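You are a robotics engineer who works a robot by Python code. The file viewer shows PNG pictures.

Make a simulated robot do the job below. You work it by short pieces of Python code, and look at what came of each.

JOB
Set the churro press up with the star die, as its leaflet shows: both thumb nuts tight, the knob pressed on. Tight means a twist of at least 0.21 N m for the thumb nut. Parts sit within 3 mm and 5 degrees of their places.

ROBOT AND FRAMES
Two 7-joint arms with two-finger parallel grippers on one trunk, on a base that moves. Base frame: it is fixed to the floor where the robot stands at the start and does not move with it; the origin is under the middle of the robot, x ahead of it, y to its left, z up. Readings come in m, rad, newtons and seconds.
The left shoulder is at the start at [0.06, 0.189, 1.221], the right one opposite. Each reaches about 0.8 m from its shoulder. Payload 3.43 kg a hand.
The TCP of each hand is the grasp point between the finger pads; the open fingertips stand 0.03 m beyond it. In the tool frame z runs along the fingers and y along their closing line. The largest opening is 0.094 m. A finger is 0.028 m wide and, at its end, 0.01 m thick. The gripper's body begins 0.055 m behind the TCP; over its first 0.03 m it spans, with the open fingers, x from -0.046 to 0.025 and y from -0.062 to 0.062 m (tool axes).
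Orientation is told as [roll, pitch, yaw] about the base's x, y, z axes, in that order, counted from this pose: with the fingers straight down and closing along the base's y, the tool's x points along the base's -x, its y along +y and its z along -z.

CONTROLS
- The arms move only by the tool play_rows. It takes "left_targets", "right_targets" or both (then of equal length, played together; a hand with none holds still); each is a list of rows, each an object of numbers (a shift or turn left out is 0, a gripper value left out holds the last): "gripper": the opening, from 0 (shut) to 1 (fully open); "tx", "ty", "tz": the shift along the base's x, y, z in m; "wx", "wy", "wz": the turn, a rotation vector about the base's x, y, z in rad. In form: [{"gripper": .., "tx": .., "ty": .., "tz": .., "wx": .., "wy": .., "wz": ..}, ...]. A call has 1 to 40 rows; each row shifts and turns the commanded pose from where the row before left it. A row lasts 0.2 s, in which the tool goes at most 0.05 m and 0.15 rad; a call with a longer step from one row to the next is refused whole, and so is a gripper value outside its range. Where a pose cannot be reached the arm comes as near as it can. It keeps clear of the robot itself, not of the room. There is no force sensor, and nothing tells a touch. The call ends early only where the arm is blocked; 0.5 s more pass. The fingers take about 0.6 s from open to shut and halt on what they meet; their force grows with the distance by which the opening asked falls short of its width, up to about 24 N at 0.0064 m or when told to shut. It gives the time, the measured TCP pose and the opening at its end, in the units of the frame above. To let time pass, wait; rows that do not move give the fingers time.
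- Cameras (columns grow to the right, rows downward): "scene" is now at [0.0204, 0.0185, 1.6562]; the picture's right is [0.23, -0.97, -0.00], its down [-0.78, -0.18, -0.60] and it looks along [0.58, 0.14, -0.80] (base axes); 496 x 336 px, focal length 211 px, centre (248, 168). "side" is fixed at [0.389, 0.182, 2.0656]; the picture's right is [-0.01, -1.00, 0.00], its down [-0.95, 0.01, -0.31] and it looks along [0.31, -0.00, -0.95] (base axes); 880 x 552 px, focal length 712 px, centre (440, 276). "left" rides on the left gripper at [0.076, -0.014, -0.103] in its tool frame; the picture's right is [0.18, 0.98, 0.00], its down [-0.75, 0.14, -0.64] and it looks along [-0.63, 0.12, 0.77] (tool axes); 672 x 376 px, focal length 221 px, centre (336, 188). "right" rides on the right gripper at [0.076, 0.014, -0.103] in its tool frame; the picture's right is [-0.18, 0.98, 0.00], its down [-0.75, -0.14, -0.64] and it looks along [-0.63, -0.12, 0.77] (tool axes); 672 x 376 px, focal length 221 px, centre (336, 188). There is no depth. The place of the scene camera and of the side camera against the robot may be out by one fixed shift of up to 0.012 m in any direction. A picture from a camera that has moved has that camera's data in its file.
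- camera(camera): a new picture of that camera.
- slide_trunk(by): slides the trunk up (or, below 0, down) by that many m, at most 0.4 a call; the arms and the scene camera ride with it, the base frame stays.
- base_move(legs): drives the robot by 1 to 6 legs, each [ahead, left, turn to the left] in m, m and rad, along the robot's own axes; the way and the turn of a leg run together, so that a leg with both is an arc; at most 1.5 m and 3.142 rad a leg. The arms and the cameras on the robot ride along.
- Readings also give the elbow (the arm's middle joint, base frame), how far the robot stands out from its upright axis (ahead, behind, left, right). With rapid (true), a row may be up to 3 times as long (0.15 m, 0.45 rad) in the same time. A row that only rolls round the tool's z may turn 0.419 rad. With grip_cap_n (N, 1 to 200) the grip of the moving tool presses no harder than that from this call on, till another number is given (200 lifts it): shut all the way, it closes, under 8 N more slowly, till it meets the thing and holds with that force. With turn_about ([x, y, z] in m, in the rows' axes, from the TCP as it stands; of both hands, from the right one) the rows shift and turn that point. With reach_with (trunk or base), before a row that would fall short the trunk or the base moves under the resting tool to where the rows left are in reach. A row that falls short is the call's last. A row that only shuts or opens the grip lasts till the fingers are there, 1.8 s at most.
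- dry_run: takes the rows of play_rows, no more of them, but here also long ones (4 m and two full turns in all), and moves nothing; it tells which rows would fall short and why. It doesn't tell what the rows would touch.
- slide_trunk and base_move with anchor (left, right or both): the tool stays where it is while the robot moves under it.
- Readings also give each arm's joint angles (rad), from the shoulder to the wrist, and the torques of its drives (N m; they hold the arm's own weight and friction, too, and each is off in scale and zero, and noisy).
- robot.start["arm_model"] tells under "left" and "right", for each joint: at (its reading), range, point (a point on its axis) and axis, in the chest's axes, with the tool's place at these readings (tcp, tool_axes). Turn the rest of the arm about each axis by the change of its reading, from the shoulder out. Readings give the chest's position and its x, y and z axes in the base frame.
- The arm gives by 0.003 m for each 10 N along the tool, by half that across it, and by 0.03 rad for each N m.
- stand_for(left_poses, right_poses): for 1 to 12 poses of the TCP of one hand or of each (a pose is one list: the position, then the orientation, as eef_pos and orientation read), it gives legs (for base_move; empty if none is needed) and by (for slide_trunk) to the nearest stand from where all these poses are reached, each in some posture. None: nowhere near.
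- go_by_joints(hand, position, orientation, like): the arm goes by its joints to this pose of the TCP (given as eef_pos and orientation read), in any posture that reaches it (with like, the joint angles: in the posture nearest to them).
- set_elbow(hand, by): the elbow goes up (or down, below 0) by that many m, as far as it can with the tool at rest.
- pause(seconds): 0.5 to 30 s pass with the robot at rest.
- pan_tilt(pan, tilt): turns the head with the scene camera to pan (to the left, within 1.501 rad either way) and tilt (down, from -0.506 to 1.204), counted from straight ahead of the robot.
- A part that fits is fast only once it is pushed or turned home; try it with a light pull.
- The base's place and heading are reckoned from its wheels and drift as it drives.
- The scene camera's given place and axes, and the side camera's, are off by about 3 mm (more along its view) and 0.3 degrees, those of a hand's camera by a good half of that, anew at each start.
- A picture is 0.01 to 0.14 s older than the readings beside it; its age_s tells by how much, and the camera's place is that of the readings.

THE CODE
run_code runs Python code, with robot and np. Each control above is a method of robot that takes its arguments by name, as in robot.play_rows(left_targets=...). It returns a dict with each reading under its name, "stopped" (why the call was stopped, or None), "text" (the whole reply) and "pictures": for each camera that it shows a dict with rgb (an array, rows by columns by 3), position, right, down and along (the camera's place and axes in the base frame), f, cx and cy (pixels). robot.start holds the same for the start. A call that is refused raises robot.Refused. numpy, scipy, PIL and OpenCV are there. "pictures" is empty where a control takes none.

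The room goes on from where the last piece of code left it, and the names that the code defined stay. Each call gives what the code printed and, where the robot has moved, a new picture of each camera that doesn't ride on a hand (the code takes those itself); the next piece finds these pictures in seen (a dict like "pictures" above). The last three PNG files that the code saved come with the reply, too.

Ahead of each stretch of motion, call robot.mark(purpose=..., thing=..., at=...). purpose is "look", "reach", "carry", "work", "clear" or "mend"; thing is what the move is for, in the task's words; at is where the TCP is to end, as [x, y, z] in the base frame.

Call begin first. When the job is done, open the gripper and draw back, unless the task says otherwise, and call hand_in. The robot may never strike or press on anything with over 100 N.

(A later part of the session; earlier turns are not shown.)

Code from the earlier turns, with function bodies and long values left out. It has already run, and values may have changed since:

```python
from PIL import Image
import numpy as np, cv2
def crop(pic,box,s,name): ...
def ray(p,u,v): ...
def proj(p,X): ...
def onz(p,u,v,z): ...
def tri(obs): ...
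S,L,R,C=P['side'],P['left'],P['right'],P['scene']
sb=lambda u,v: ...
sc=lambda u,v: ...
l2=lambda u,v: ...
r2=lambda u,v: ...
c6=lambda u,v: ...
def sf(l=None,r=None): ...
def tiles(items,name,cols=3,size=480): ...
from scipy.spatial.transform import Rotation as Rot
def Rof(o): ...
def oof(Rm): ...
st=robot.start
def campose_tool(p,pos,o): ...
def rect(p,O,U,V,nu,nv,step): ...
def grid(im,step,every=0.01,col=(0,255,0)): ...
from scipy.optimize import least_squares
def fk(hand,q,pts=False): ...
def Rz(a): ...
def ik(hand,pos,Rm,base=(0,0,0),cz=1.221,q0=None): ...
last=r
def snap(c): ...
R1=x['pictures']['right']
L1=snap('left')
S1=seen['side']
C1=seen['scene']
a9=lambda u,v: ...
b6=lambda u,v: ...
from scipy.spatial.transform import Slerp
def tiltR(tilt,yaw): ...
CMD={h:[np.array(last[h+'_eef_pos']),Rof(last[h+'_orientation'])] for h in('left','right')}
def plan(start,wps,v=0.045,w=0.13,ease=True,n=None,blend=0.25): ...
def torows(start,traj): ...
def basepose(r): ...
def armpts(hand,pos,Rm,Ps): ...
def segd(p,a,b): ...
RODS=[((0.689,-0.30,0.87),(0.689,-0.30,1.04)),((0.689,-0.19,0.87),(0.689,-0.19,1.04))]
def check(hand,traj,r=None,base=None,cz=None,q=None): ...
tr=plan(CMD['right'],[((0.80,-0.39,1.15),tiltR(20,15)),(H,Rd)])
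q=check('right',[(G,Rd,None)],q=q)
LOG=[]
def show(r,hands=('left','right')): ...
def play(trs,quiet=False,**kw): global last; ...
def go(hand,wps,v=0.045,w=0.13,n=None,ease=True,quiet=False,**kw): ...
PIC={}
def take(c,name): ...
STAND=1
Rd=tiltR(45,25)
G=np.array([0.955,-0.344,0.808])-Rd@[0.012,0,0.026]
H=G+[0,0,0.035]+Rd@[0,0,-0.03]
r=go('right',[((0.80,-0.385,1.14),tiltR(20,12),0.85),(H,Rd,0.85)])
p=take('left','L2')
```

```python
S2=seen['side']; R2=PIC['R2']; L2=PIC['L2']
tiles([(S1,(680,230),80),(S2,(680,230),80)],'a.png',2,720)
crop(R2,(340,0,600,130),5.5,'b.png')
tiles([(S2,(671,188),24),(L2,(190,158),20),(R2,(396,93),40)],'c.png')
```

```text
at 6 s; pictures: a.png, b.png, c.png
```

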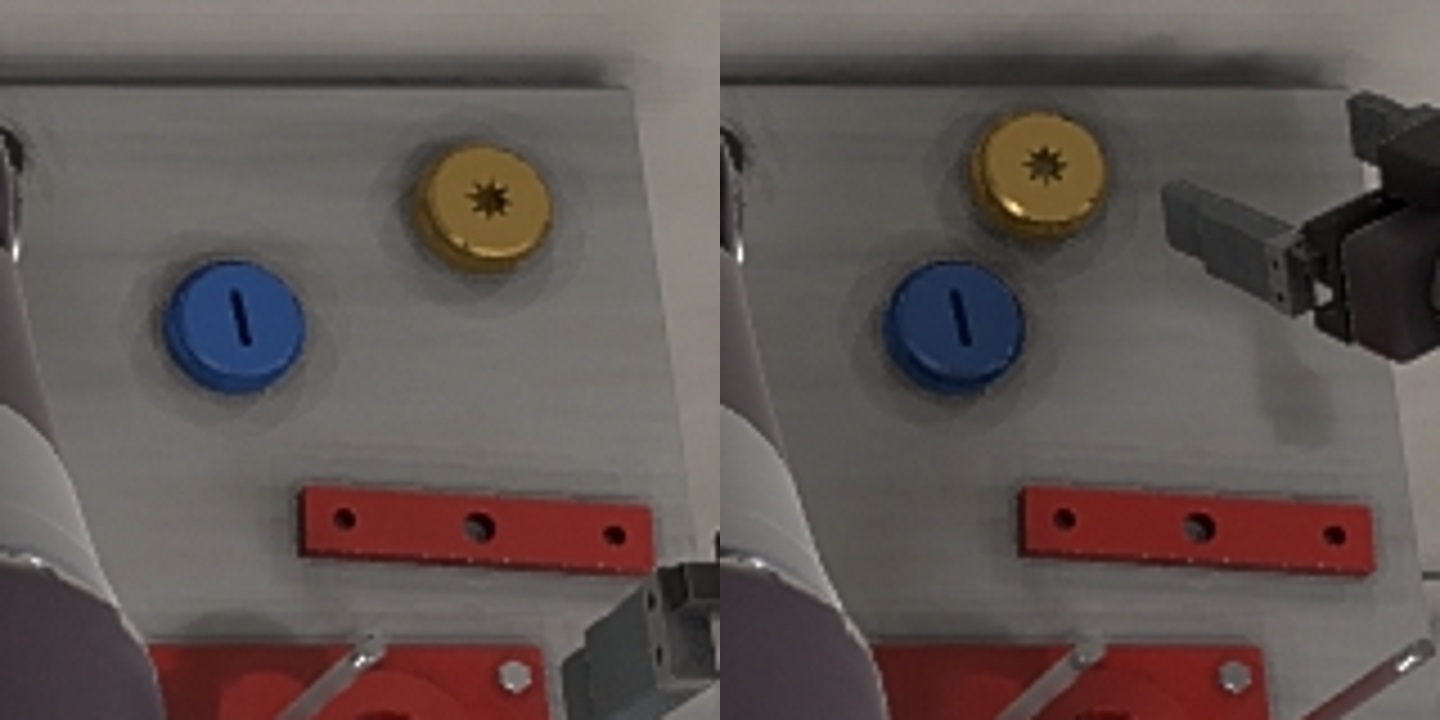

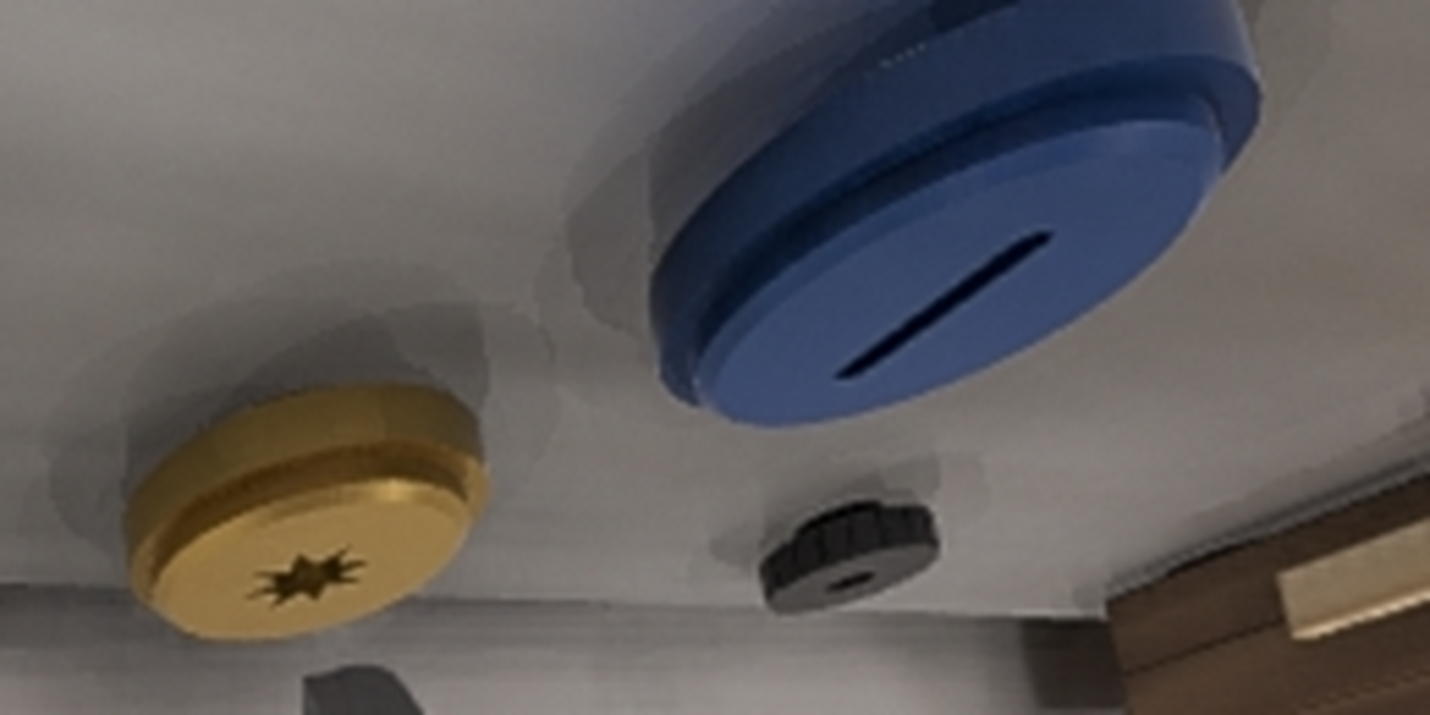

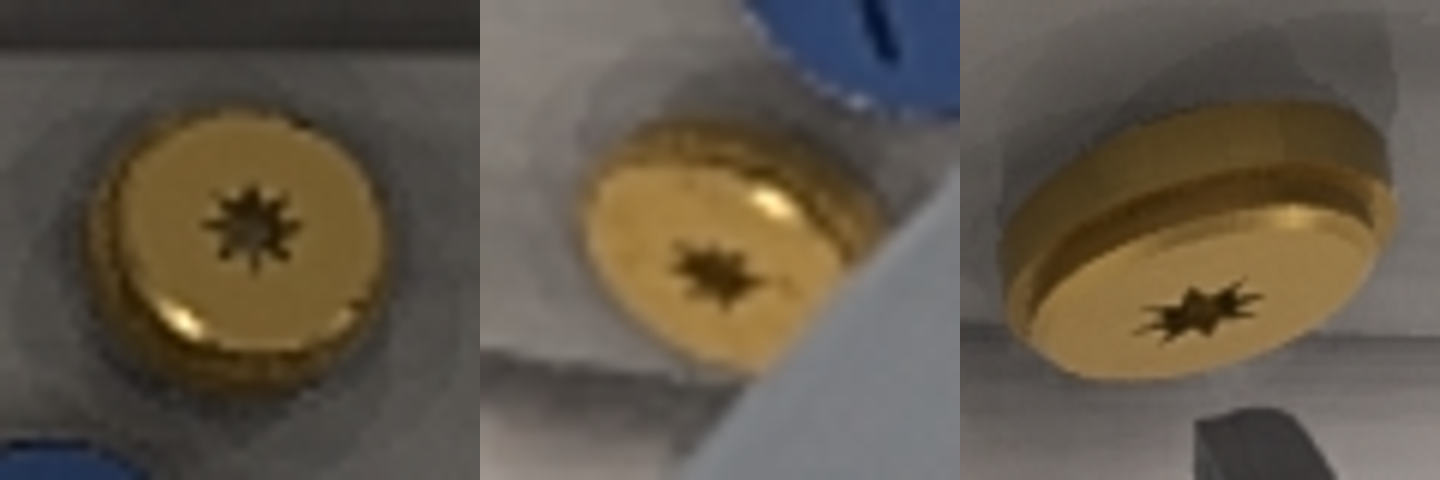

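```python
PIC['S2']=dict(S2,cam='side',r=last,stand=1)
OBS=[]  # (pic,name,u,v,sigma)
def ob(pic,name,u,v,s=0.3): OBS.append((pic,name,u,v,s))
for n,(u,v) in dict(barR=(129,1031),barM=(328,1011),barL=(528,992),boltFR=(127,323),boltFL=(853,176),boltBL=(880,684),rodRtip=(190,1010)).items(): ob('R1',n,285+u/9,30+v/9,0.5 if n in('boltBL','rodRtip') else 0.25)
for n,(u,v) in dict(barR=(698,485),barM=(884,529),barL=(1063,572),boltBL=(1328,418)).items(): ob('L1',n,u/6,v/6)
for n,(u,v) in dict(barR=(746,436),barM=(626,429),barL=(506,421),boltFR=(686,797),boltFL=(329,795),boltBL=(310,560),boltBR=(657,560)).items(): ob('S0',n,550+u/4,160+v/4)
ob('R1','star0',310+243/15,171+280/15); ob('L1','star0',139+220/12,128+272/12); ob('S0','star0',684+24.9,172+22.2)
ob('R1','blue',347+242/15,150+276/15); ob('L1','blue',184+221/12,116+265/12); ob('S0','blue',628+25.5,198+22.6); ob('R2','blue',340+945.5/5.5,305.5/5.5)
ob('R1','nutR',383+(1210-960)/15,167+256/15); ob('S0','nutR',581+(1210-960)/15,169+232/15,0.5); ob('R2','nutR',340+850/5.5,582/5.5)
ob('S2','star',647+25.2,164+22.5); ob('L2','star',170+236/12,138+273/12); ob('R2','star',340+308/5.5,577/5.5)
ob('S2','blue',628+25.5,198+22.6)
ob('S0','white',552+25.3,372+23.5); ob('L0','white',198+23.0,106+(742-480)/10); ob('R0','white',379,158,0.5)
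ob('S0','cap',679+25.2,410+24.3); ob('L0','cap',82+21.8,54+25.8); ob('R0','cap',290.5,147,0.5)
ob('R0','boltFR',289,188.5,0.5); ob('R0','boltFL',343,182,0.5); ob('L0','boltFR',87+(1063-960)/5,127+41/5); ob('L0','boltFL',87+(1431-960)/5,127+101/5,0.5)
ob('S0','plT',146+70/7.5,243+93/7.5,0.5); ob('L1','plT',550+(1383-960)/5.333,120+(862-480)/5.333,0.5)
ob('S0','plB',146+281/7.5,243+283/7.5,0.5); ob('L1','plB',550+(1070-960)/5.333,120+(670-480)/5.333,0.5)
ob('S0','nutL',148+228/15,313+238/15,0.5); ob('L1','nutL',550+(1300-960)/5.333,120+8/5.333,0.5)
def blob(p,u,v,rad=3,dark=True):
    g=p['rgb'].astype(float); g=g[...,0] if dark else g[...,1]
    for it in range(3):
        x0,y0=int(round(u-rad-.5)),int(round(v-rad-.5)); w=g[y0:y0+2*rad+1,x0:x0+2*rad+1]
        bg=np.median(np.r_[w[0],w[-1],w[:,0],w[:,-1]]); d=(bg-w) if dark else (w-bg); d=np.clip(d-0.2*d.max(),0,None)
        yy,xx=np.mgrid[:w.shape[0],:w.shape[1]]; u=x0+.5+(d*xx).sum()/d.sum(); v=y0+.5+(d*yy).sum()/d.sum()
    return u,v
for n,(u,v) in dict(barR=(116.8,81.3),barM=(147.7,88.6),barL=(177.5,95.8)).items():
    print(n,blob(L2,u,v,4),blob(L1,u,v,4)); 
    d=np.subtract(blob(L2,u,v,4),blob(L1,u,v,4)); o=[x for x in OBS if x[0]=='L1' and x[1]==n][0]; ob('L2',n,o[2]+d[0],o[3]+d[1])
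def corr(p,cal,dp,so):
    """cal: shift+rot in camera axes; dp: per picture shift+rot (base axes); so: stand offset x,y,yaw"""
    M=np.array([p['right'],p['down'],p['along']]).T; U,_,Vt=np.linalg.svd(M); M=U@Vt
    pos=p['position']+M@cal[:3]+dp[:3]; M=Rot.from_rotvec(dp[3:]).as_matrix()@M@Rot.from_rotvec(cal[3:]).as_matrix()
    c=np.array([0.69,-0.25,0]); Q=Rz(so[2]); pos=Q@(pos-c)+c+[so[0],so[1],0]; M=Q@M
    return dict(p,position=pos,right=M[:,0],down=M[:,1],along=M[:,2])
LM={}; CP={}; CAL={}; SOF={}
def bundle(cur,extra=None,verbose=True):
    pics=sorted({o[0] for o in OBS}); names=sorted({o[1] for o in OBS})
    names=[n for n in names if sum(o[1]==n for o in OBS)>1]; obs=[o for o in OBS if o[1] in names]
    cams=['left','right','side','scene']; stands=sorted({PIC[k]['stand'] for k in pics if PIC[k]['cam']!='side'}|{'w'},key=str); stands=[s for s in stands if s!=cur]
    X0=[tri([(PIC[o[0]],o[2],o[3]) for o in obs if o[1]==n])[0] for n in names]
    x0=np.r_[np.zeros(24+6*len(pics)+3*len(stands)),np.ravel(X0)]
    def un(x):
        cal={c:x[6*i:6*i+6] for i,c in enumerate(cams)}; k=24
        dp={c:x[k+6*i:k+6*i+6] for i,c in enumerate(pics)}; k+=6*len(pics)
        so={c:x[k+3*i:k+3*i+3] for i,c in enumerate(stands)}; k+=3*len(stands); so[cur]=np.zeros(3)
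        lm={c:x[k+3*i:k+3*i+3] for i,c in enumerate(names)}
        cp={n:corr(PIC[n],cal[PIC[n]['cam']],dp[n],so['w' if PIC[n]['cam']=='side' else PIC[n]['stand']]) for n in pics}
        return cal,dp,so,lm,cp
    def f(x):
        cal,dp,so,lm,cp=un(x); res=[]
        for pc,n,u,v,s in obs: res+=list((proj(cp[pc],lm[n])-[u,v])/s)
        for c in cams: res+=list(cal[c]/(np.r_[[0.0015]*3,[0.002]*3] if c in('left','right') else np.r_[[0.006]*3,[0.004]*3]))
        for n in pics: res+=list(dp[n]/(np.r_[[0.0008]*3,[0.0015]*3] if PIC[n]['cam']!='side' else np.r_[[0.00005]*3,[0.00005]*3]))
        for s in stands: res+=list(so[s]/[0.01,0.01,0.015])
        if extra: res+=list(extra(lm))
        return np.array(res)
    s=least_squares(f,x0,x_scale=1e-3,loss='soft_l1',f_scale=2.5)
    cal,dp,so,lm,cp=un(s.x); LM.clear(); LM.update(lm); CP.clear(); CP.update(cp); CAL.update(cal); SOF.update(so)
    if verbose:
        print('cost',s.cost,'nobs',len(obs))
        for c in cams[:3]: print(c,cal[c]*1000)
        print({k:v*1000 for k,v in so.items()})
        for n in pics:
            if PIC[n]['stand']==cur: print(n,dp[n]*1000)
        for n in names: print(n,lm[n],{o[0]:np.round(proj(cp[o[0]],lm[n])-o[2:4],1).tolist() for o in obs if o[1]==n and np.abs(proj(cp[o[0]],lm[n])-o[2:4]).max()>0.45})
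def ex(lm):
    r=[]
    for a,b in(('barR','barM'),('barL','barM'),('boltFR','boltFL'),('boltFR','boltBL'),('star','blue'),('star0','blue'),('white','blue'),('nutL','nutR')): r.append((lm[a][2]-lm[b][2])/0.0003)
    r+=list((lm['plT'][:2]-lm['plB'][:2])/0.0005)
    return r
bundle(1,ex)
```

```text
barR (np.float64(116.71707589285714), np.float64(81.21130952380952)) (np.float64(116.2809505557685), np.float64(80.85205059409736))
barM (np.float64(147.53395113732097), np.float64(88.50994102780118)) (np.float64(147.18784648187633), np.float64(88.29914712153519))
barL (np.float64(177.48131504257333), np.float64(95.84389782403028)) (np.float64(177.26787290379522), np.float64(95.46072374227714))
cost 10.451903214873212 nobs 49
left [-0.4435 -0.0704  0.4765  0.293  -0.8484  0.398 ]
right [ 0.2445 -0.152   0.4627 -0.0632  0.1611 -0.3296]
side [-0.0067  0.0058 -6.5849  0.598   2.5286 -0.2127]
{0: array([-0.5589,  0.2402,  0.143 ]), 'w': array([-5.3591,  0.0996, -2.8868]), 1: array([0., 0., 0.])}
L1 [-0.0183 -0.2303 -0.2444 -0.2238  0.6695 -0.5734]
L2 [ 0.3412  0.3918 -0.146   0.9267 -0.5518  0.4745]
R1 [-0.3262 -0.5235 -0.1245 -0.8648  0.4849 -0.4971]
R2 [ 0.0411  0.354   0.0386 -0.1042 -0.0574  0.5604]
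S2 [-0.0001  0.0011 -0.0003  0.0015  0.0002  0.0004]
barL [ 0.8117 -0.2701  0.8117] {}
barM [ 0.8069 -0.3258  0.8117] {}
barR [ 0.8025 -0.3817  0.8117] {}
blue [ 0.8986 -0.2332  0.8215] {}
boltBL [ 0.7452 -0.1711  0.813 ] {'R1': [-0.5, 0.0]}
boltFL [ 0.6356 -0.1689  0.813 ] {'L0': [-0.1, 0.5]}
boltFR [ 0.6322 -0.329   0.813 ] {}
cap [ 0.5011 -0.2805  0.8129] {}
nutL [0.7034 0.6769 0.8134] {}
nutR [ 0.98   -0.1364  0.8134] {}
plB [0.7921 0.6456 0.8215] {'L1': [0.5, -0.5]}
plT [0.7918 0.6457 0.9601] {}
star [ 0.9692 -0.2778  0.8214] {}
star0 [ 0.952  -0.3463  0.8216] {}
white [ 0.5702 -0.0637  0.8215] {}
at 6 s; pictures: none, as the robot has not moved
```

```python
from scipy.ndimage import map_coordinates
from PIL import ImageDraw
def circ(c,r,n=72,a0=0,a1=360,Rm=None):
    a=np.radians(np.linspace(a0,a1,n)); d=np.stack([r*np.cos(a),r*np.sin(a),0*a],-1)
    return np.array(c)+(d if Rm is None else d@Rm.T)
def overlay(p,curves,box,s,name=None,pts=()):
    box=tuple(int(b) for b in box)
    im=Image.fromarray(p['rgb']).crop(box); im=im.resize((int(im.width*s),int(im.height*s)),Image.BICUBIC); d=ImageDraw.Draw(im)
    for i,cv in enumerate(curves):
        q=(proj(p,cv)-box[:2])*s; col=[(0,255,0),(0,255,255),(255,255,0),(255,0,255),(255,255,255)][i%5]
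        for a in q: d.ellipse([a[0]-1,a[1]-1,a[0]+1,a[1]+1],fill=col)
    for a in pts:
        a=(np.array(a)-box[:2])*s; d.ellipse([a[0]-1.5,a[1]-1.5,a[0]+1.5,a[1]+1.5],fill=(255,0,0))
    if name: im.save(name)
    return im
def edges(p,curve,rng=2.0,thr=4):
    """search the strongest colour edge along the normals of the projected curve"""
    q=proj(p,curve); t=np.gradient(q,axis=0); nrm=np.stack([-t[:,1],t[:,0]],-1); nrm/=np.linalg.norm(nrm,axis=1)[:,None]+1e-12
    ss=np.arange(-rng-0.75,rng+0.76,0.125); out=[]; im=cv2.GaussianBlur(p['rgb'].astype(np.float32),(0,0),0.5); H,W=im.shape[:2]
    for a,nn,tt in zip(q,nrm,t):
        if not(2<a[0]<W-2 and 2<a[1]<H-2): continue
        tt=tt/np.linalg.norm(tt); pr=0
        for k in(-0.7,0,0.7):
            xy=a+ss[:,None]*nn+k*tt-0.5
            pr=pr+np.stack([map_coordinates(im[...,c],[xy[:,1],xy[:,0]],order=1,mode='nearest') for c in range(3)],-1)/3
        g=np.linalg.norm(pr[12:]-pr[:-12],axis=1); sc=ss[6:-6]; i=int(np.argmax(g))
        if g[i]<thr or i==0 or i==len(g)-1: continue
        lo=i
        while lo>0 and g[lo-1]>0.75*g[i]: lo-=1
        hi=i
        while hi<len(g)-1 and g[hi+1]>0.75*g[i]: hi+=1
        wv=g[lo:hi+1]-0.75*g[i]; out.append(a+nn*(sc[lo:hi+1]*wv).sum()/wv.sum())
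    return np.array(out).reshape(-1,2)
def cdist(p,curve,pts):
    q=proj(p,curve); a=q[:-1]; d=q[1:]-a; L2_=(d*d).sum(1)+1e-12
    t=np.clip(((pts[:,None]-a)*d).sum(2)/L2_,0,1); e=pts[:,None]-(a+t[...,None]*d); i=np.argmin((e*e).sum(2),1); k=np.arange(len(pts))
    return ((pts-a[i])[:,0]*d[i][:,1]-(pts-a[i])[:,1]*d[i][:,0])/np.sqrt(L2_[i])
def fit(model,x0,rngs=(2.5,1.5,1.0),prior=None,thr=4):
    """model(x)-> list of (pic,curve)"""
    x=np.array(x0,float)
    for rg in rngs:
        E=[edges(p,cv,rg,thr) for p,cv in model(x)]
        def f(x):
            r=[cdist(p,cv,e)/0.3 for (p,cv),e in zip(model(x),E) if len(e)]
            if prior: r.append(np.atleast_1d(prior(x)))
            return np.concatenate(r)
        s=least_squares(f,x,x_scale=1e-3,loss='soft_l1',f_scale=1.0); x=s.x
    sd=np.sqrt(np.diag(np.linalg.pinv(s.jac.T@s.jac)))
    print('fit',x,'sd mm',np.round(sd*1000,2),'rms px',[ (len(e),round(float(np.sqrt(np.mean(cdist(p,cv,e)**2))),2)) for (p,cv),e in zip(model(x),E) if len(e)])
    return x,E
def facing(p,c): 
    d=p['position']-np.array(c); return np.degrees(np.arctan2(d[1],d[0]))
def diemodel(p,c,x):
    rf,zb,zt,rb,zbt,rt=x; a=facing(p,c); c=np.array(c)
    return [(p,circ(c+[0,0,zb],rf,40,a-70,a+70)),(p,circ(c+[0,0,zt],rf,40,a-80,a+80)),(p,circ(c,rt,40,a+110,a+250))]
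p=CP['R2']
m=lambda x: diemodel(p,[x[0],x[1],0.8214],x[2:8])+diemodel(p,[x[8],x[9],0.8214],x[2:8])
x0=np.r_[LM['star'][:2],0.028,-0.015,-0.007,0.025,-0.002,0.023,LM['blue'][:2]]
overlay(p,[c for _,c in m(x0)],(350,0,580,125),6,'a.png')
x,E=fit(m,x0,prior=lambda x:np.r_[(x-x0)/0.005,(x[:2]-x0[:2])/0.0005])
overlay(p,[c for _,c in m(x)],(350,0,580,125),6,'b.png',np.vstack(E))
```

```text
fit [ 0.9695 -0.2775  0.0289 -0.0149 -0.0057  0.025  -0.002   0.0236  0.8997 -0.2332] sd mm [0.1  0.09 0.07 0.06 0.01 5.   5.   0.09 0.07 0.1 ] rms px [(38, 0.17), (37, 0.29), (39, 0.14), (25, 0.2), (34, 0.19), (40, 0.06)]
at 6 s; pictures: a.png, b.png
```

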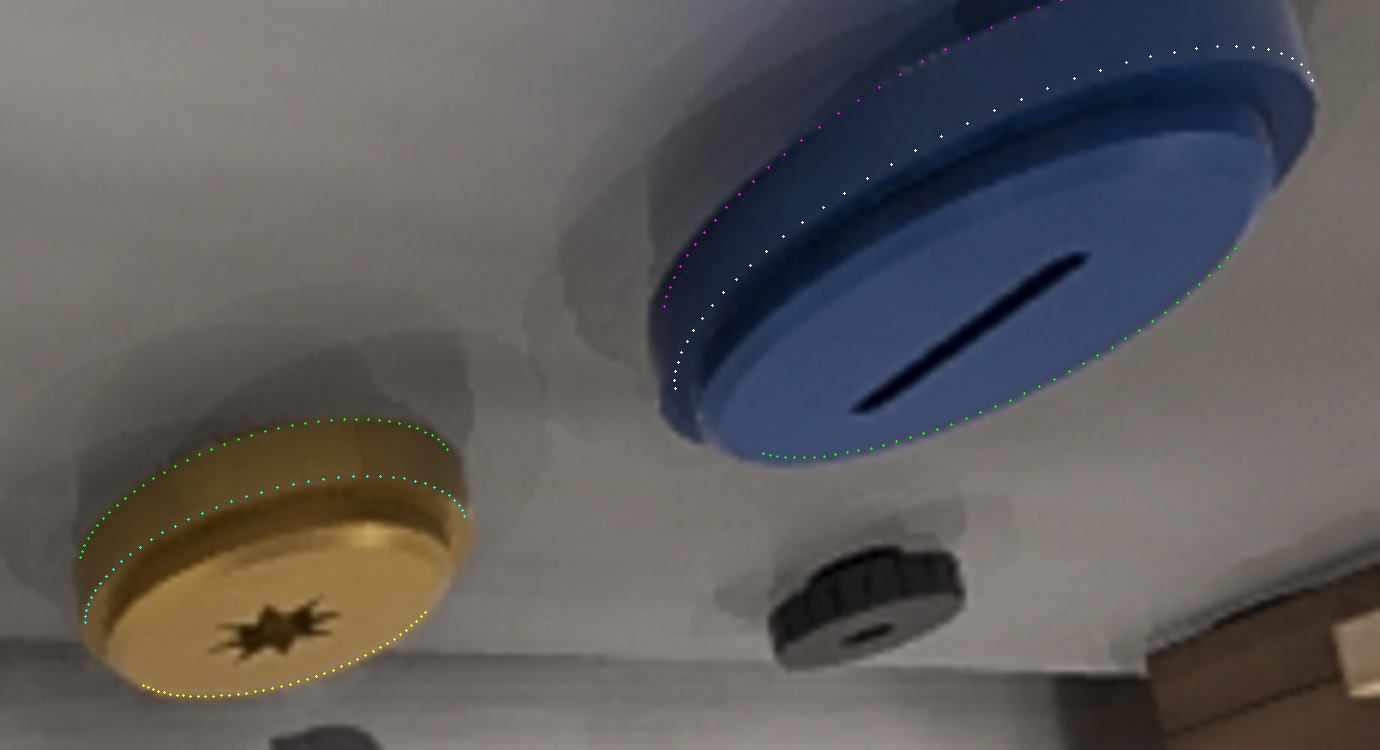

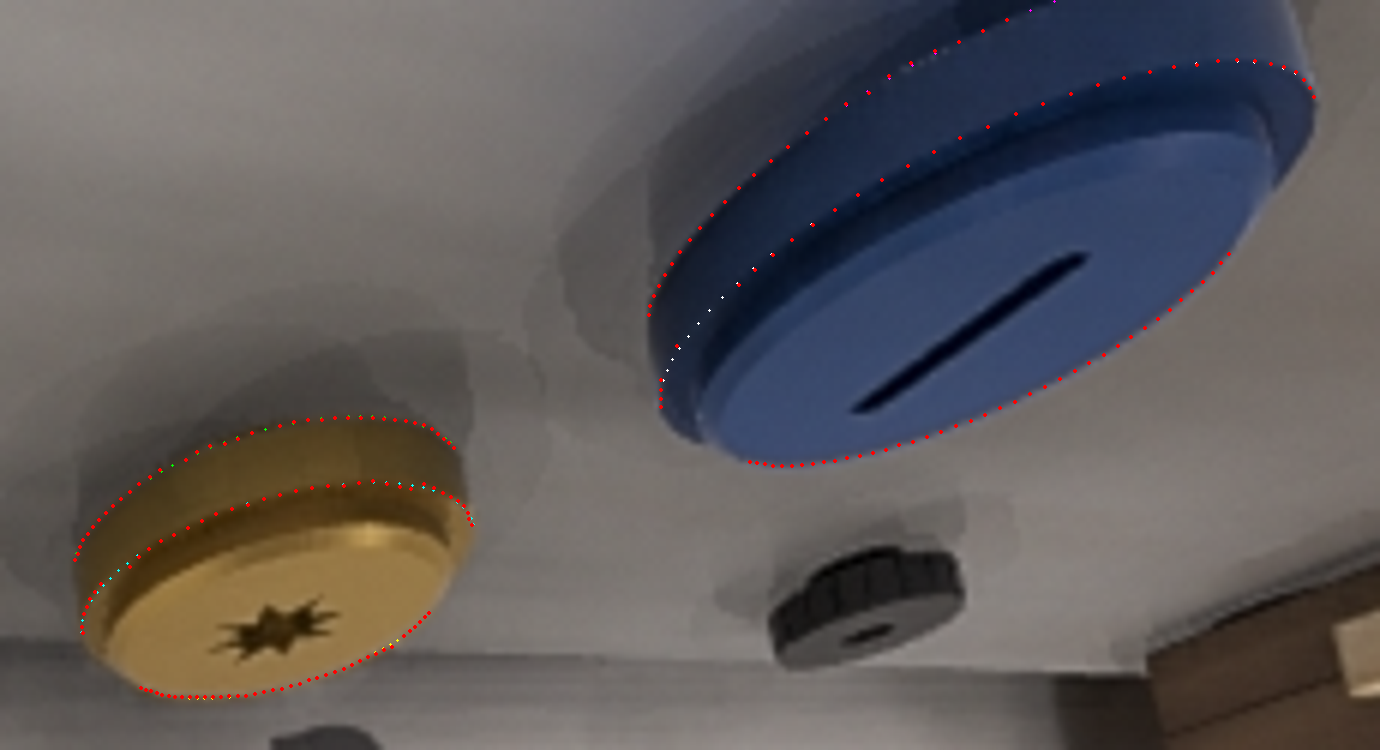

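```python
tiles([(R1,(265,162),24),(R1,(412,138),24),(R2,(275,160),24),(R2,(402,140),24)],'a.png',2,720)
```

```text
at 6 s; pictures: a.png
```

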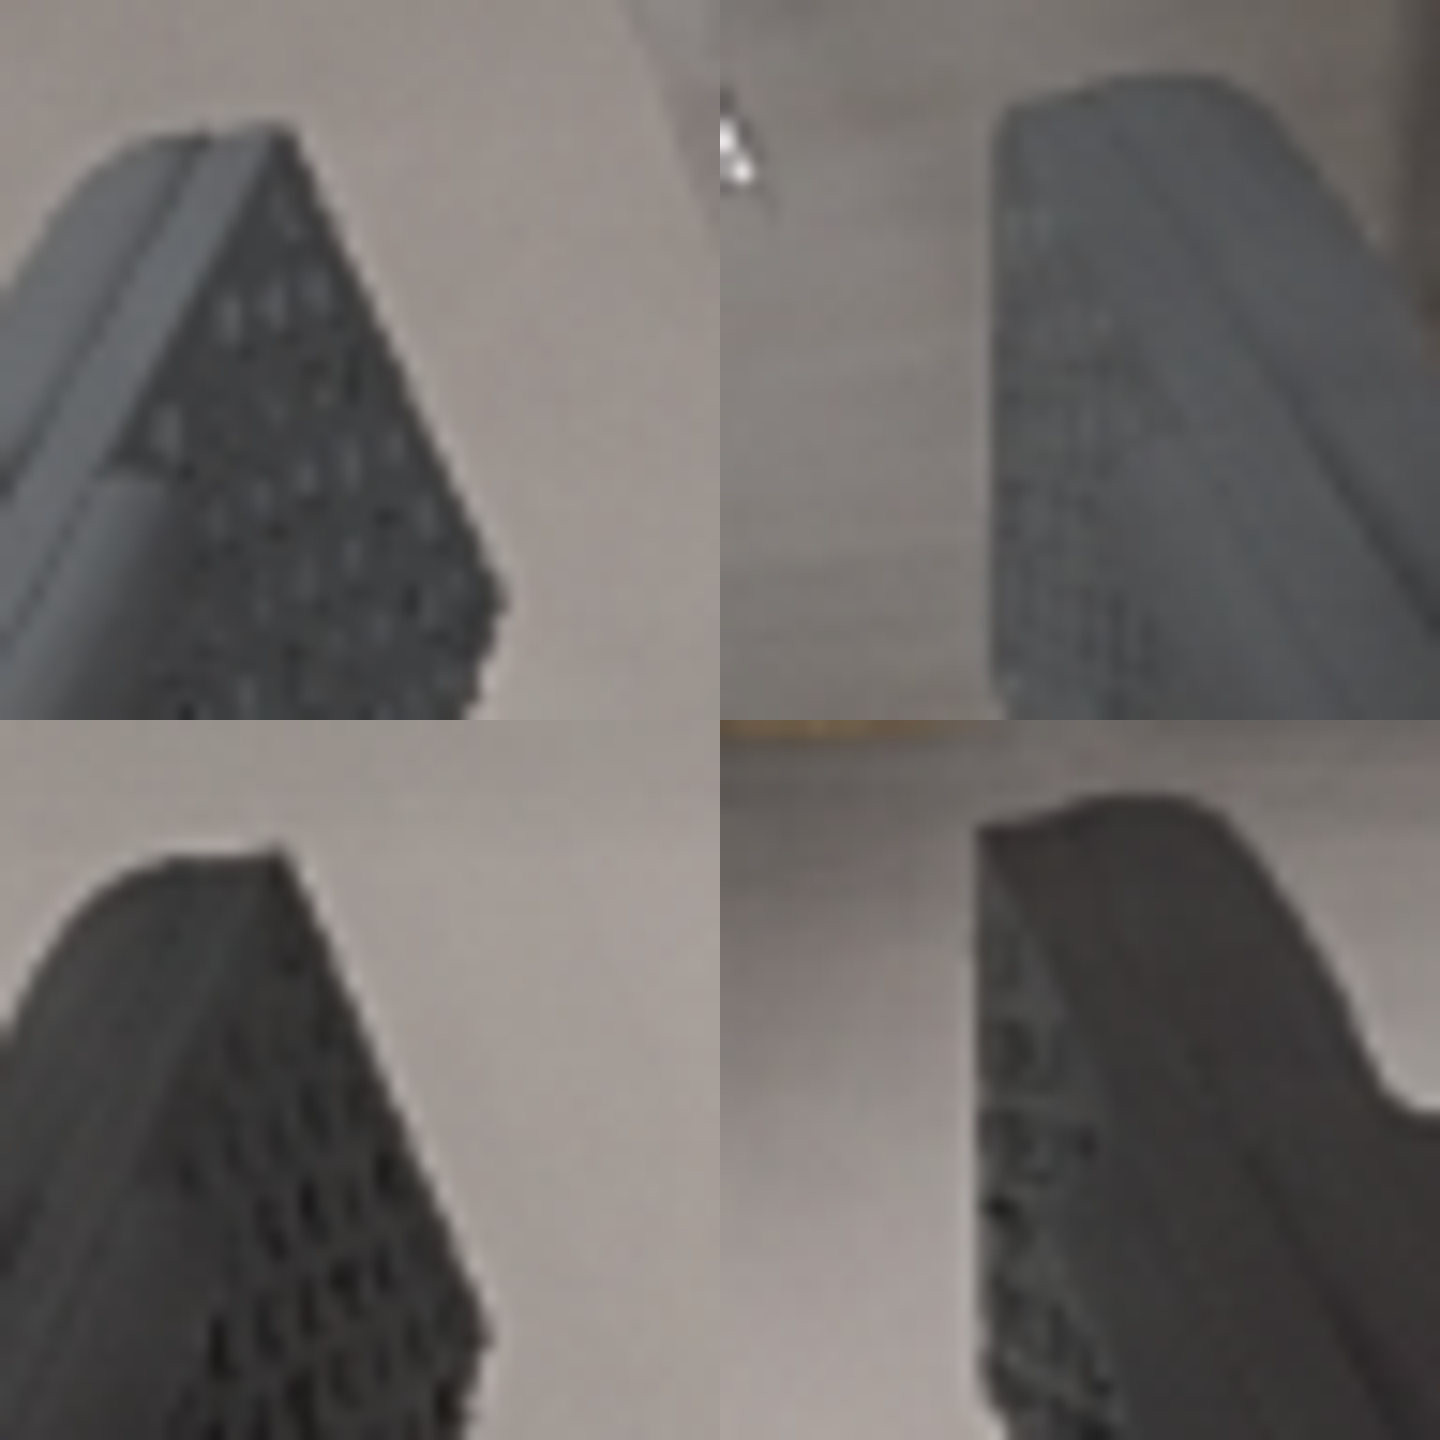

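```python
def camM(p):
    M=np.array([p['right'],p['down'],p['along']]).T; U,_,Vt=np.linalg.svd(M); return U@Vt
NOM={}
for h,sy in(('right',1),('left',-1)):
    Ms=[camM(campose_tool(p,p['r'][h+'_eef_pos'],p['r'][h+'_orientation'])) for p in PIC.values() if p['cam']==h]
    ps=[campose_tool(p,p['r'][h+'_eef_pos'],p['r'][h+'_orientation'])['position'] for p in PIC.values() if p['cam']==h]
    NOM[h]=(np.array([0.076,0.014*sy,-0.103]),Rot.from_matrix(np.array(Ms)).mean().as_matrix()); print(h,np.mean(ps,0),NOM[h][1].T)
def tcam(h,d=np.zeros(6),rgb=None):
    M=NOM[h][1]@Rot.from_rotvec(d[3:]).as_matrix()
    return dict(position=NOM[h][0]+d[:3],right=M[:,0],down=M[:,1],along=M[:,2],f=221.4,cx=336.,cy=188.,rgb=rgb)
FC=[(0.0938,-1,1,241+288/15,138+122/15),(0.0938,-1,-1,241+508/15,138+598/15),(0.0938,1,1,388+275/15,114+110/15),(0.0938,1,-1,388+272/15,114+678/15),
    (0.0798,-1,1,251+283/15,136+123/15),(0.0798,-1,-1,251+492/15,136+615/15),(0.0798,1,1,378+256/15,116+106/15),(0.0798,1,-1,378+258/15,116+665/15)]
for pz,pg in((1e-5,0.005),(0.01,1e-5),(0.01,0.005)):
    def f(x):
        c=tcam('right',x[:6]); r=[(proj(c,[sx*(0.014+x[8]),sy*(g/2+x[6]),0.03+x[7]])-[u,v])/0.3 for g,sy,sx,u,v in FC]
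        return np.r_[np.ravel(r),x[:3]/0.0015,x[3:6]/0.002,x[6]/pg,x[7]/pz,x[8]/0.002]
    s=least_squares(f,np.zeros(9),x_scale=1e-3); print(s.x*1000,s.cost,np.round(s.fun[:16]*0.3,1))
RODS=[((0.687,-0.307,0.87),(0.687,-0.307,1.04)),((0.689,-0.194,0.87),(0.689,-0.194,1.04))]
DIE=np.array([0.9695,-0.2776,0.806]); BLUE=np.array([0.8995,-0.2332,0.8215])
def fingerpts(pos,Rm,gap):
    return np.array([pos+Rm@[x,s*(gap/2+t),z] for x in(-0.014,0,0.014) for s in(-1,1) for z in np.linspace(-0.055,0.03,35) for t in(0,0.010 if z>0.005 else 0.015)])
def cyld(P,c,r,ztop):
    h=np.linalg.norm(P[:,:2]-c[:2],axis=1)-r; v=P[:,2]-ztop
    return np.min(np.where((h>0)&(v>0),np.hypot(h,v),np.maximum(h,v)))
for yaw in(20,25,30,35,40,50,60):
    Rd=tiltR(45,yaw); G=DIE-Rd@[0.014,0,0.03]
    cam=G+Rd@[0.083,0.014,-0.111]
    print(yaw,'blue clear',cyld(fingerpts(G,Rd,0.075),BLUE,0.029,0.8215),'maxx',fingerpts(G,Rd,0.075)[:,0].max(),'cam',cam); check('right',[(G,Rd,None)])
```

```text
right [ 0.0765  0.014  -0.1021] [[-0.1835  0.983   0.0007]
 [-0.7543 -0.1403 -0.6414]
 [-0.6304 -0.1183  0.7672]]
left [ 0.0771 -0.0139 -0.103 ] [[ 0.1848  0.9828  0.0007]
 [-0.7533  0.1421 -0.6421]
 [-0.6311  0.1181  0.7666]]
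[ 1.0594  1.5942  1.0502  0.0797  0.4798 -2.8702  1.1807 -0.     -0.1128] 7.029317301646992 [-0.  -0.1 -0.   0.5  0.1 -0.1 -0.5 -0.4  0.2  0.1 -0.   0.  -0.1  0.1  0.3 -0.1]
[-0.8874  1.2     0.1005 -0.5062  0.4737 -2.8415  0.0002 -4.4653 -0.4724] 7.065737368634731 [-0.2 -0.1 -0.1  0.5  0.3 -0.1 -0.3 -0.5  0.3  0.1  0.1  0.  -0.2  0.1  0.2 -0. ]
[ 0.2301  1.429   0.0567 -0.2538  0.4627 -2.8564  0.6752 -2.5184 -0.2675] 6.439657615006924 [-0.1 -0.1 -0.1  0.5  0.2 -0.1 -0.4 -0.4  0.2  0.1  0.   0.  -0.1  0.1  0.3 -0. ]
20 blue clear 0.006224868185289919 maxx 1.0043509214908521 cam [ 0.8252 -0.3152  0.8569]
[ 0.959 -0.281  0.837] [ 0.04  1.18  0.81  0.55  2.03  0.31 -2.34] err 0.000 0.00 rod 0.017 fore elb [ 0.64 -0.32  1.19] minz 0.827
25 blue clear 0.0037714714438250806 maxx 1.0075183461302453 cam [ 0.829  -0.3277  0.8569]
[ 0.959 -0.282  0.837] [ 0.06  1.22  0.7   0.62  1.89  0.37 -2.29] err 0.000 0.00 rod 0.026 fore elb [ 0.65 -0.33  1.19] minz 0.827
30 blue clear 0.002230727396762056 maxx 1.0103964281994824 cam [ 0.8339 -0.3397  0.8569]
[ 0.96  -0.283  0.837] [ 0.09  1.27  0.62  0.65  1.75  0.43 -2.24] err 0.000 0.00 rod 0.033 fore elb [ 0.65 -0.34  1.19] minz 0.827
35 blue clear 0.002177669529663695 maxx 1.0129632637561827 cam [ 0.8398 -0.3513  0.8569]
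[ 0.96  -0.284  0.837] [ 0.11  1.32  0.54  0.66  1.6   0.49 -2.18] err 0.000 0.00 rod 0.039 fore elb [ 0.66 -0.34  1.18] minz 0.827
40 blue clear 0.002177669529663695 maxx 1.0151993176318623 cam [ 0.8467 -0.3623  0.8569]
[ 0.961 -0.285  0.837] [ 0.13  1.38  0.46  0.65  1.47  0.56 -2.12] err 0.000 0.00 rod 0.045 fore elb [ 0.66 -0.35  1.18] minz 0.827
50 blue clear 0.0025937567189656062 maxx 1.0186136564229686 cam [ 0.8633 -0.3824  0.8569]
[ 0.962 -0.286  0.837] [ 0.16  1.52  0.31  0.56  1.22  0.71 -2.01] err 0.000 0.00 rod 0.050 fore elb [ 0.66 -0.36  1.16] minz 0.827
60 blue clear 0.006340320886909865 maxx 1.0205357016163725 cam [ 0.8831 -0.3992  0.8569]
[ 0.964 -0.287  0.837] [ 0.18  1.78  0.03  0.41  1.    0.92 -1.88] err 0.000 0.00 rod 0.038 fore elb [ 0.66 -0.37  1.12] minz 0.827
at 6 s; pictures: none, as the robot has not moved
```

```python
Rd=tiltR(45,30); G=DIE-Rd@[0.0135,0,0.029]
robot.mark(purpose='reach',thing='star die',at=G.tolist())
r=go('right',[(G+[0,0,0.022]+Rd@[0,0,-0.008],Rd,0.766)],v=0.035)
p=take('right','R3'); crop(p,(200,0,580,220),3.6,'a.png')
print({k:v for k,v in campose_tool(p,r['right_eef_pos'],r['right_orientation']).items() if k in('position','along')})
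def handpic(name,d=None):
    """camera in the tool frame"""
    p=PIC[name]; return tcam(p['cam'],HC[p['cam']] if d is None else d,p['rgb'])
HC={'right':np.array([0.0003,0.0012,0.0002,0,0.0003,-0.002]),'left':np.zeros(6)}
def worldcam(name,pos=None,Rm=None):
    p=PIC[name]; h=p['cam']; c=handpic(name)
    if pos is None: pos,Rm=p['cmd']
    return dict(c,position=pos+Rm@c['position'],right=Rm@c['right'],down=Rm@c['down'],along=Rm@c['along'])
DG=[0.0289,-0.0149,-0.0057,0.025,-0.002,0.0236]
for nm in('R2','R3'):
  for pc in(worldcam(nm),worldcam(nm,np.array(PIC[nm]['r']['right_eef_pos']),Rof(PIC[nm]['r']['right_orientation'])),PIC[nm]):
    m=lambda x: diemodel(pc,x,DG)
    x,E=fit(m,[0.9695,-0.2776,0.8214],rngs=(4,2,1))
overlay(pc,[c for _,c in m(x)],(270,50,410,150),9,'b.png',np.vstack(E))
```

```text
right [0.9539, -0.2841, 0.865] [0.0, -0.781, 0.52] gap 0.0721 
  q [0.094, 1.11, 0.726, 0.71, 1.752, 0.433, -2.244] tq [0.19, -18.88, -9.5, -4.65, 0.39, 0.51, -0.12] elb [0.6485, -0.3357, 1.2176]
  cmd [ 0.9551 -0.2859  0.8637] [ 0.     -0.7854  0.5236]  diff [-0.0012  0.0018  0.0013] [-0.0022  0.0038 -0.0036]
t 7.5 stopped None base [0.3021, -0.1192, -0.015] chest [0.3074, -0.1175, 1.2207]
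{'position': array([ 0.0775,  0.0138, -0.1044]), 'along': array([-0.6314, -0.1189,  0.7663])}
fit [ 0.9702 -0.2753  0.8227] sd mm [0.23 0.18 0.15] rms px [(39, 0.16), (36, 0.27), (39, 0.12)]
fit [ 0.9692 -0.2764  0.8227] sd mm [0.23 0.18 0.15] rms px [(39, 0.16), (36, 0.27), (39, 0.13)]
fit [ 0.9691 -0.2784  0.8215] sd mm [0.23 0.19 0.15] rms px [(38, 0.16), (37, 0.29), (39, 0.14)]
fit [ 0.9699 -0.278   0.8214] sd mm [0.13 0.07 0.08] rms px [(38, 0.15), (39, 0.23), (40, 0.11)]
fit [ 0.9688 -0.2762  0.8225] sd mm [0.13 0.07 0.08] rms px [(38, 0.14), (39, 0.22), (40, 0.1)]
fit [ 0.9678 -0.2784  0.823 ] sd mm [0.13 0.07 0.08] rms px [(38, 0.14), (39, 0.21), (40, 0.11)]
at 8 s; pictures: scene, side, a.png, b.png
```

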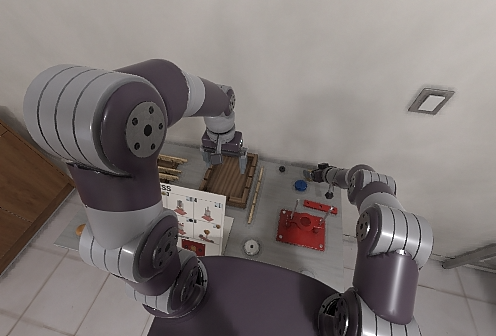

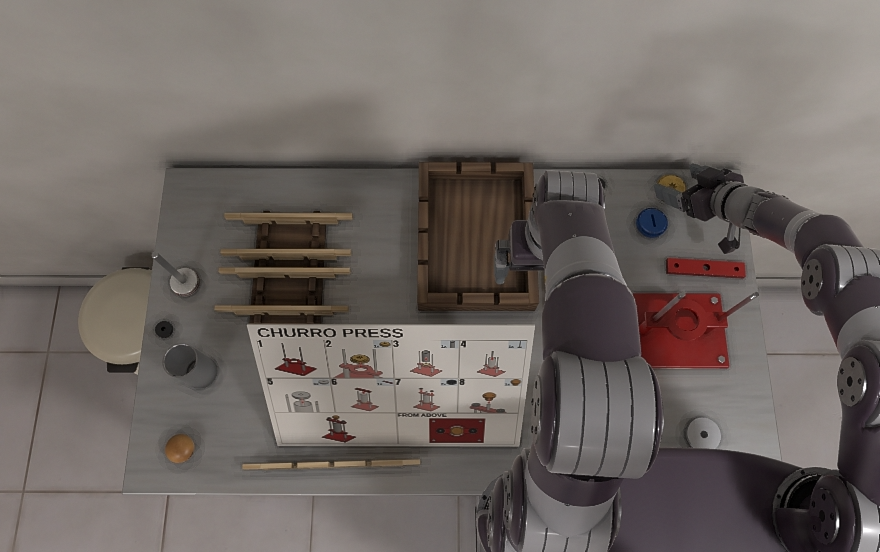

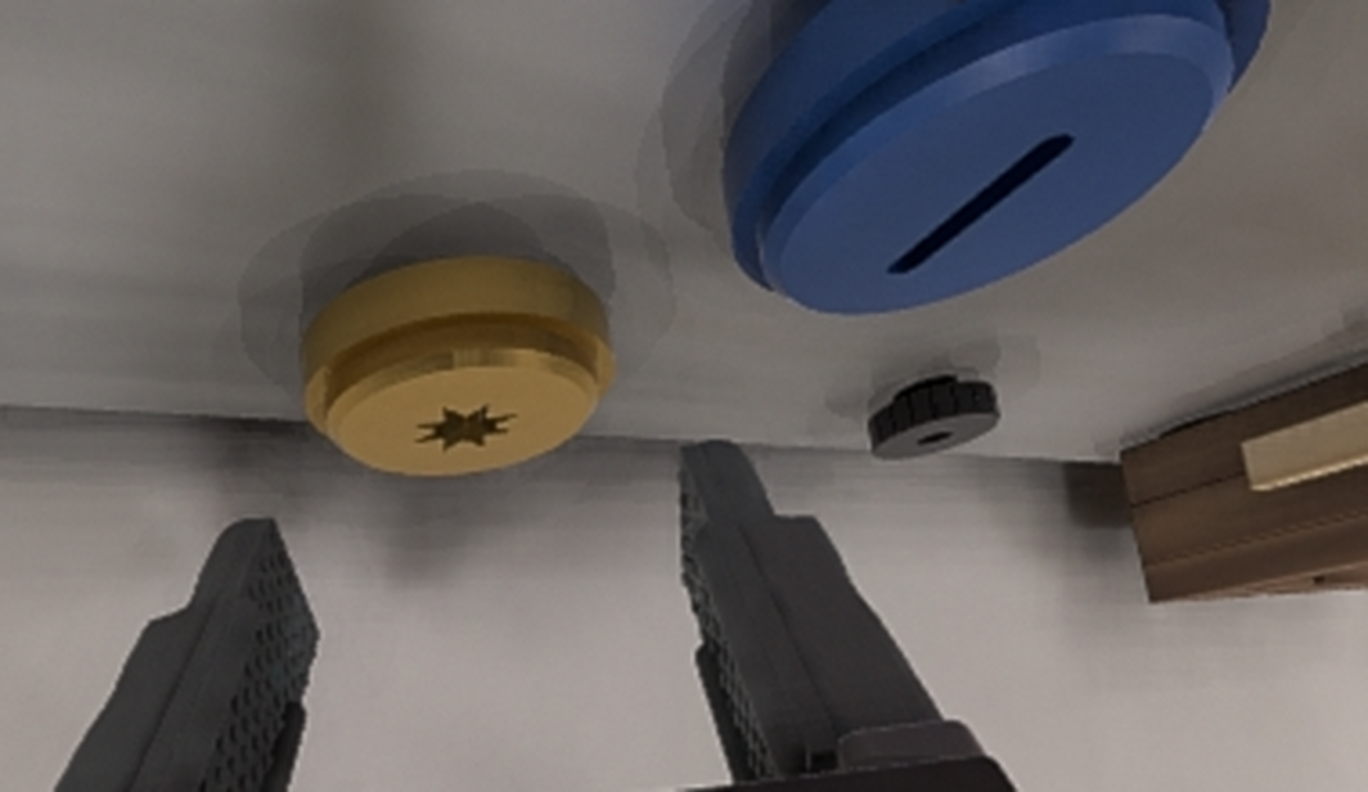

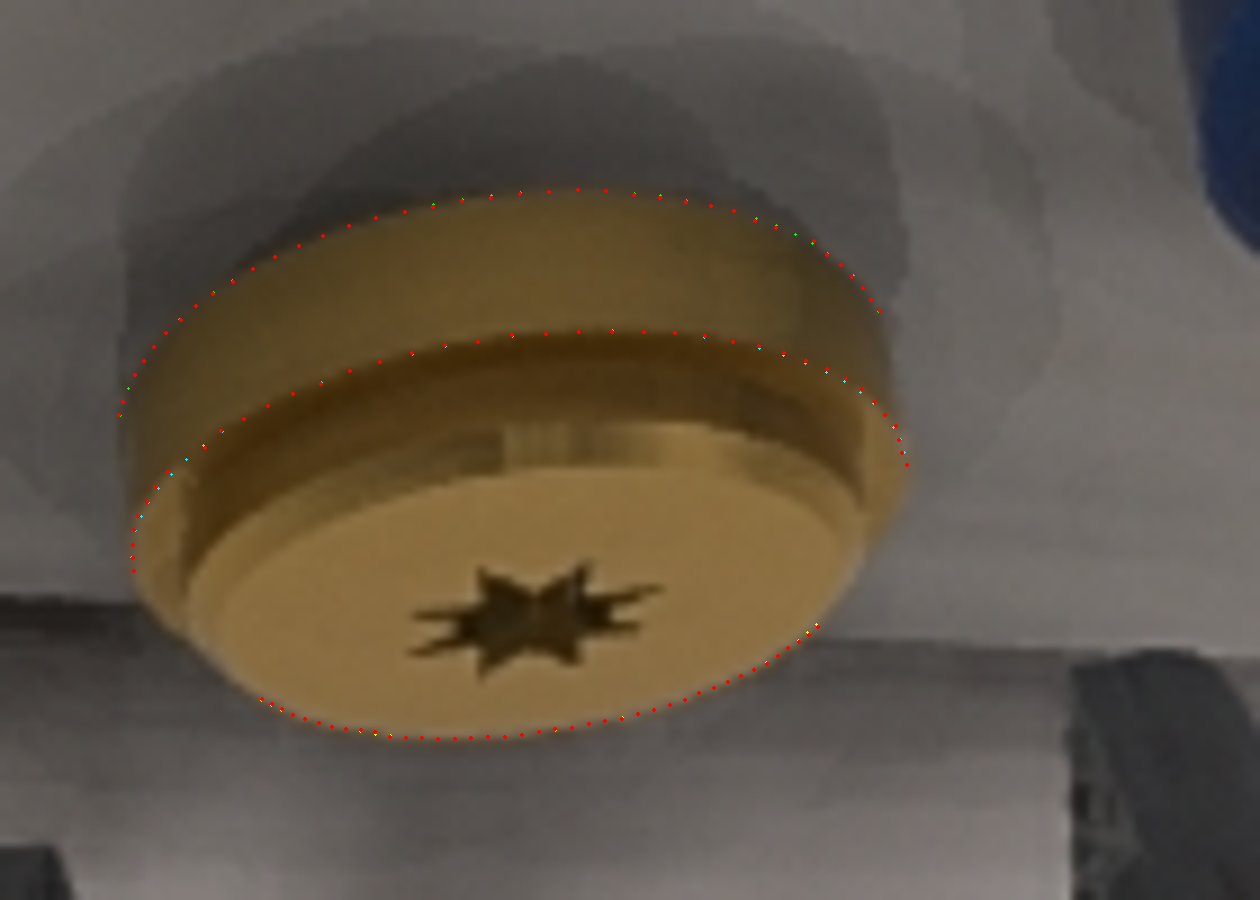

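```python
G=np.array([0.9695,-0.2775,0.8055])-Rd@[0.0135,0,0.029]
tr=plan(CMD['right'],[(G,Rd,0.766)],n=3)+[(G,Rd,0.0)]
r=play({'right':tr})
p=take('right','R4'); crop(p,(200,0,580,220),3.6,'a.png')
def tp(name):
    p=PIC[name];h=p['cam']; return np.array(p['r'][h+'_eef_pos']),Rof(p['r'][h+'_orientation'])
def wc(name): return worldcam(name,*tp(name))
pc=wc('R4')
m=lambda x: diemodel(pc,x,DG)
x,E=fit(m,[0.969,-0.2765,0.8224],rngs=(3,2,1))
overlay(pc,[c for _,c in m(x)],(260,90,420,200),8,'b.png',np.vstack(E))
pos,Rm=tp('R4'); print('die top in tool',Rm.T@(x-pos))
```

```text
right [0.9587, -0.2832, 0.835] [0.001, -0.786, 0.52] gap 0.0575 
  q [0.091, 1.251, 0.668, 0.618, 1.744, 0.433, -2.229] tq [-0.71, -18.76, -9.3, -4.46, 0.35, 0.54, -0.08] elb [0.6503, -0.3351, 1.1846]
  cmd [ 0.96   -0.283   0.8356] [ 0.     -0.7854  0.5236]  diff [-0.0013 -0.0002 -0.0006] [ 0.0009 -0.0002 -0.0029]
t 9.4 stopped None base [0.3021, -0.1192, -0.015] chest [0.3074, -0.1177, 1.2206]
fit [ 0.97   -0.277   0.8221] sd mm [0.16 0.08 0.06] rms px [(38, 0.16), (38, 0.26), (39, 0.14)]
die top in tool [ 0.     -0.0003  0.0182]
at 9 s; pictures: scene, side, a.png, b.png
```

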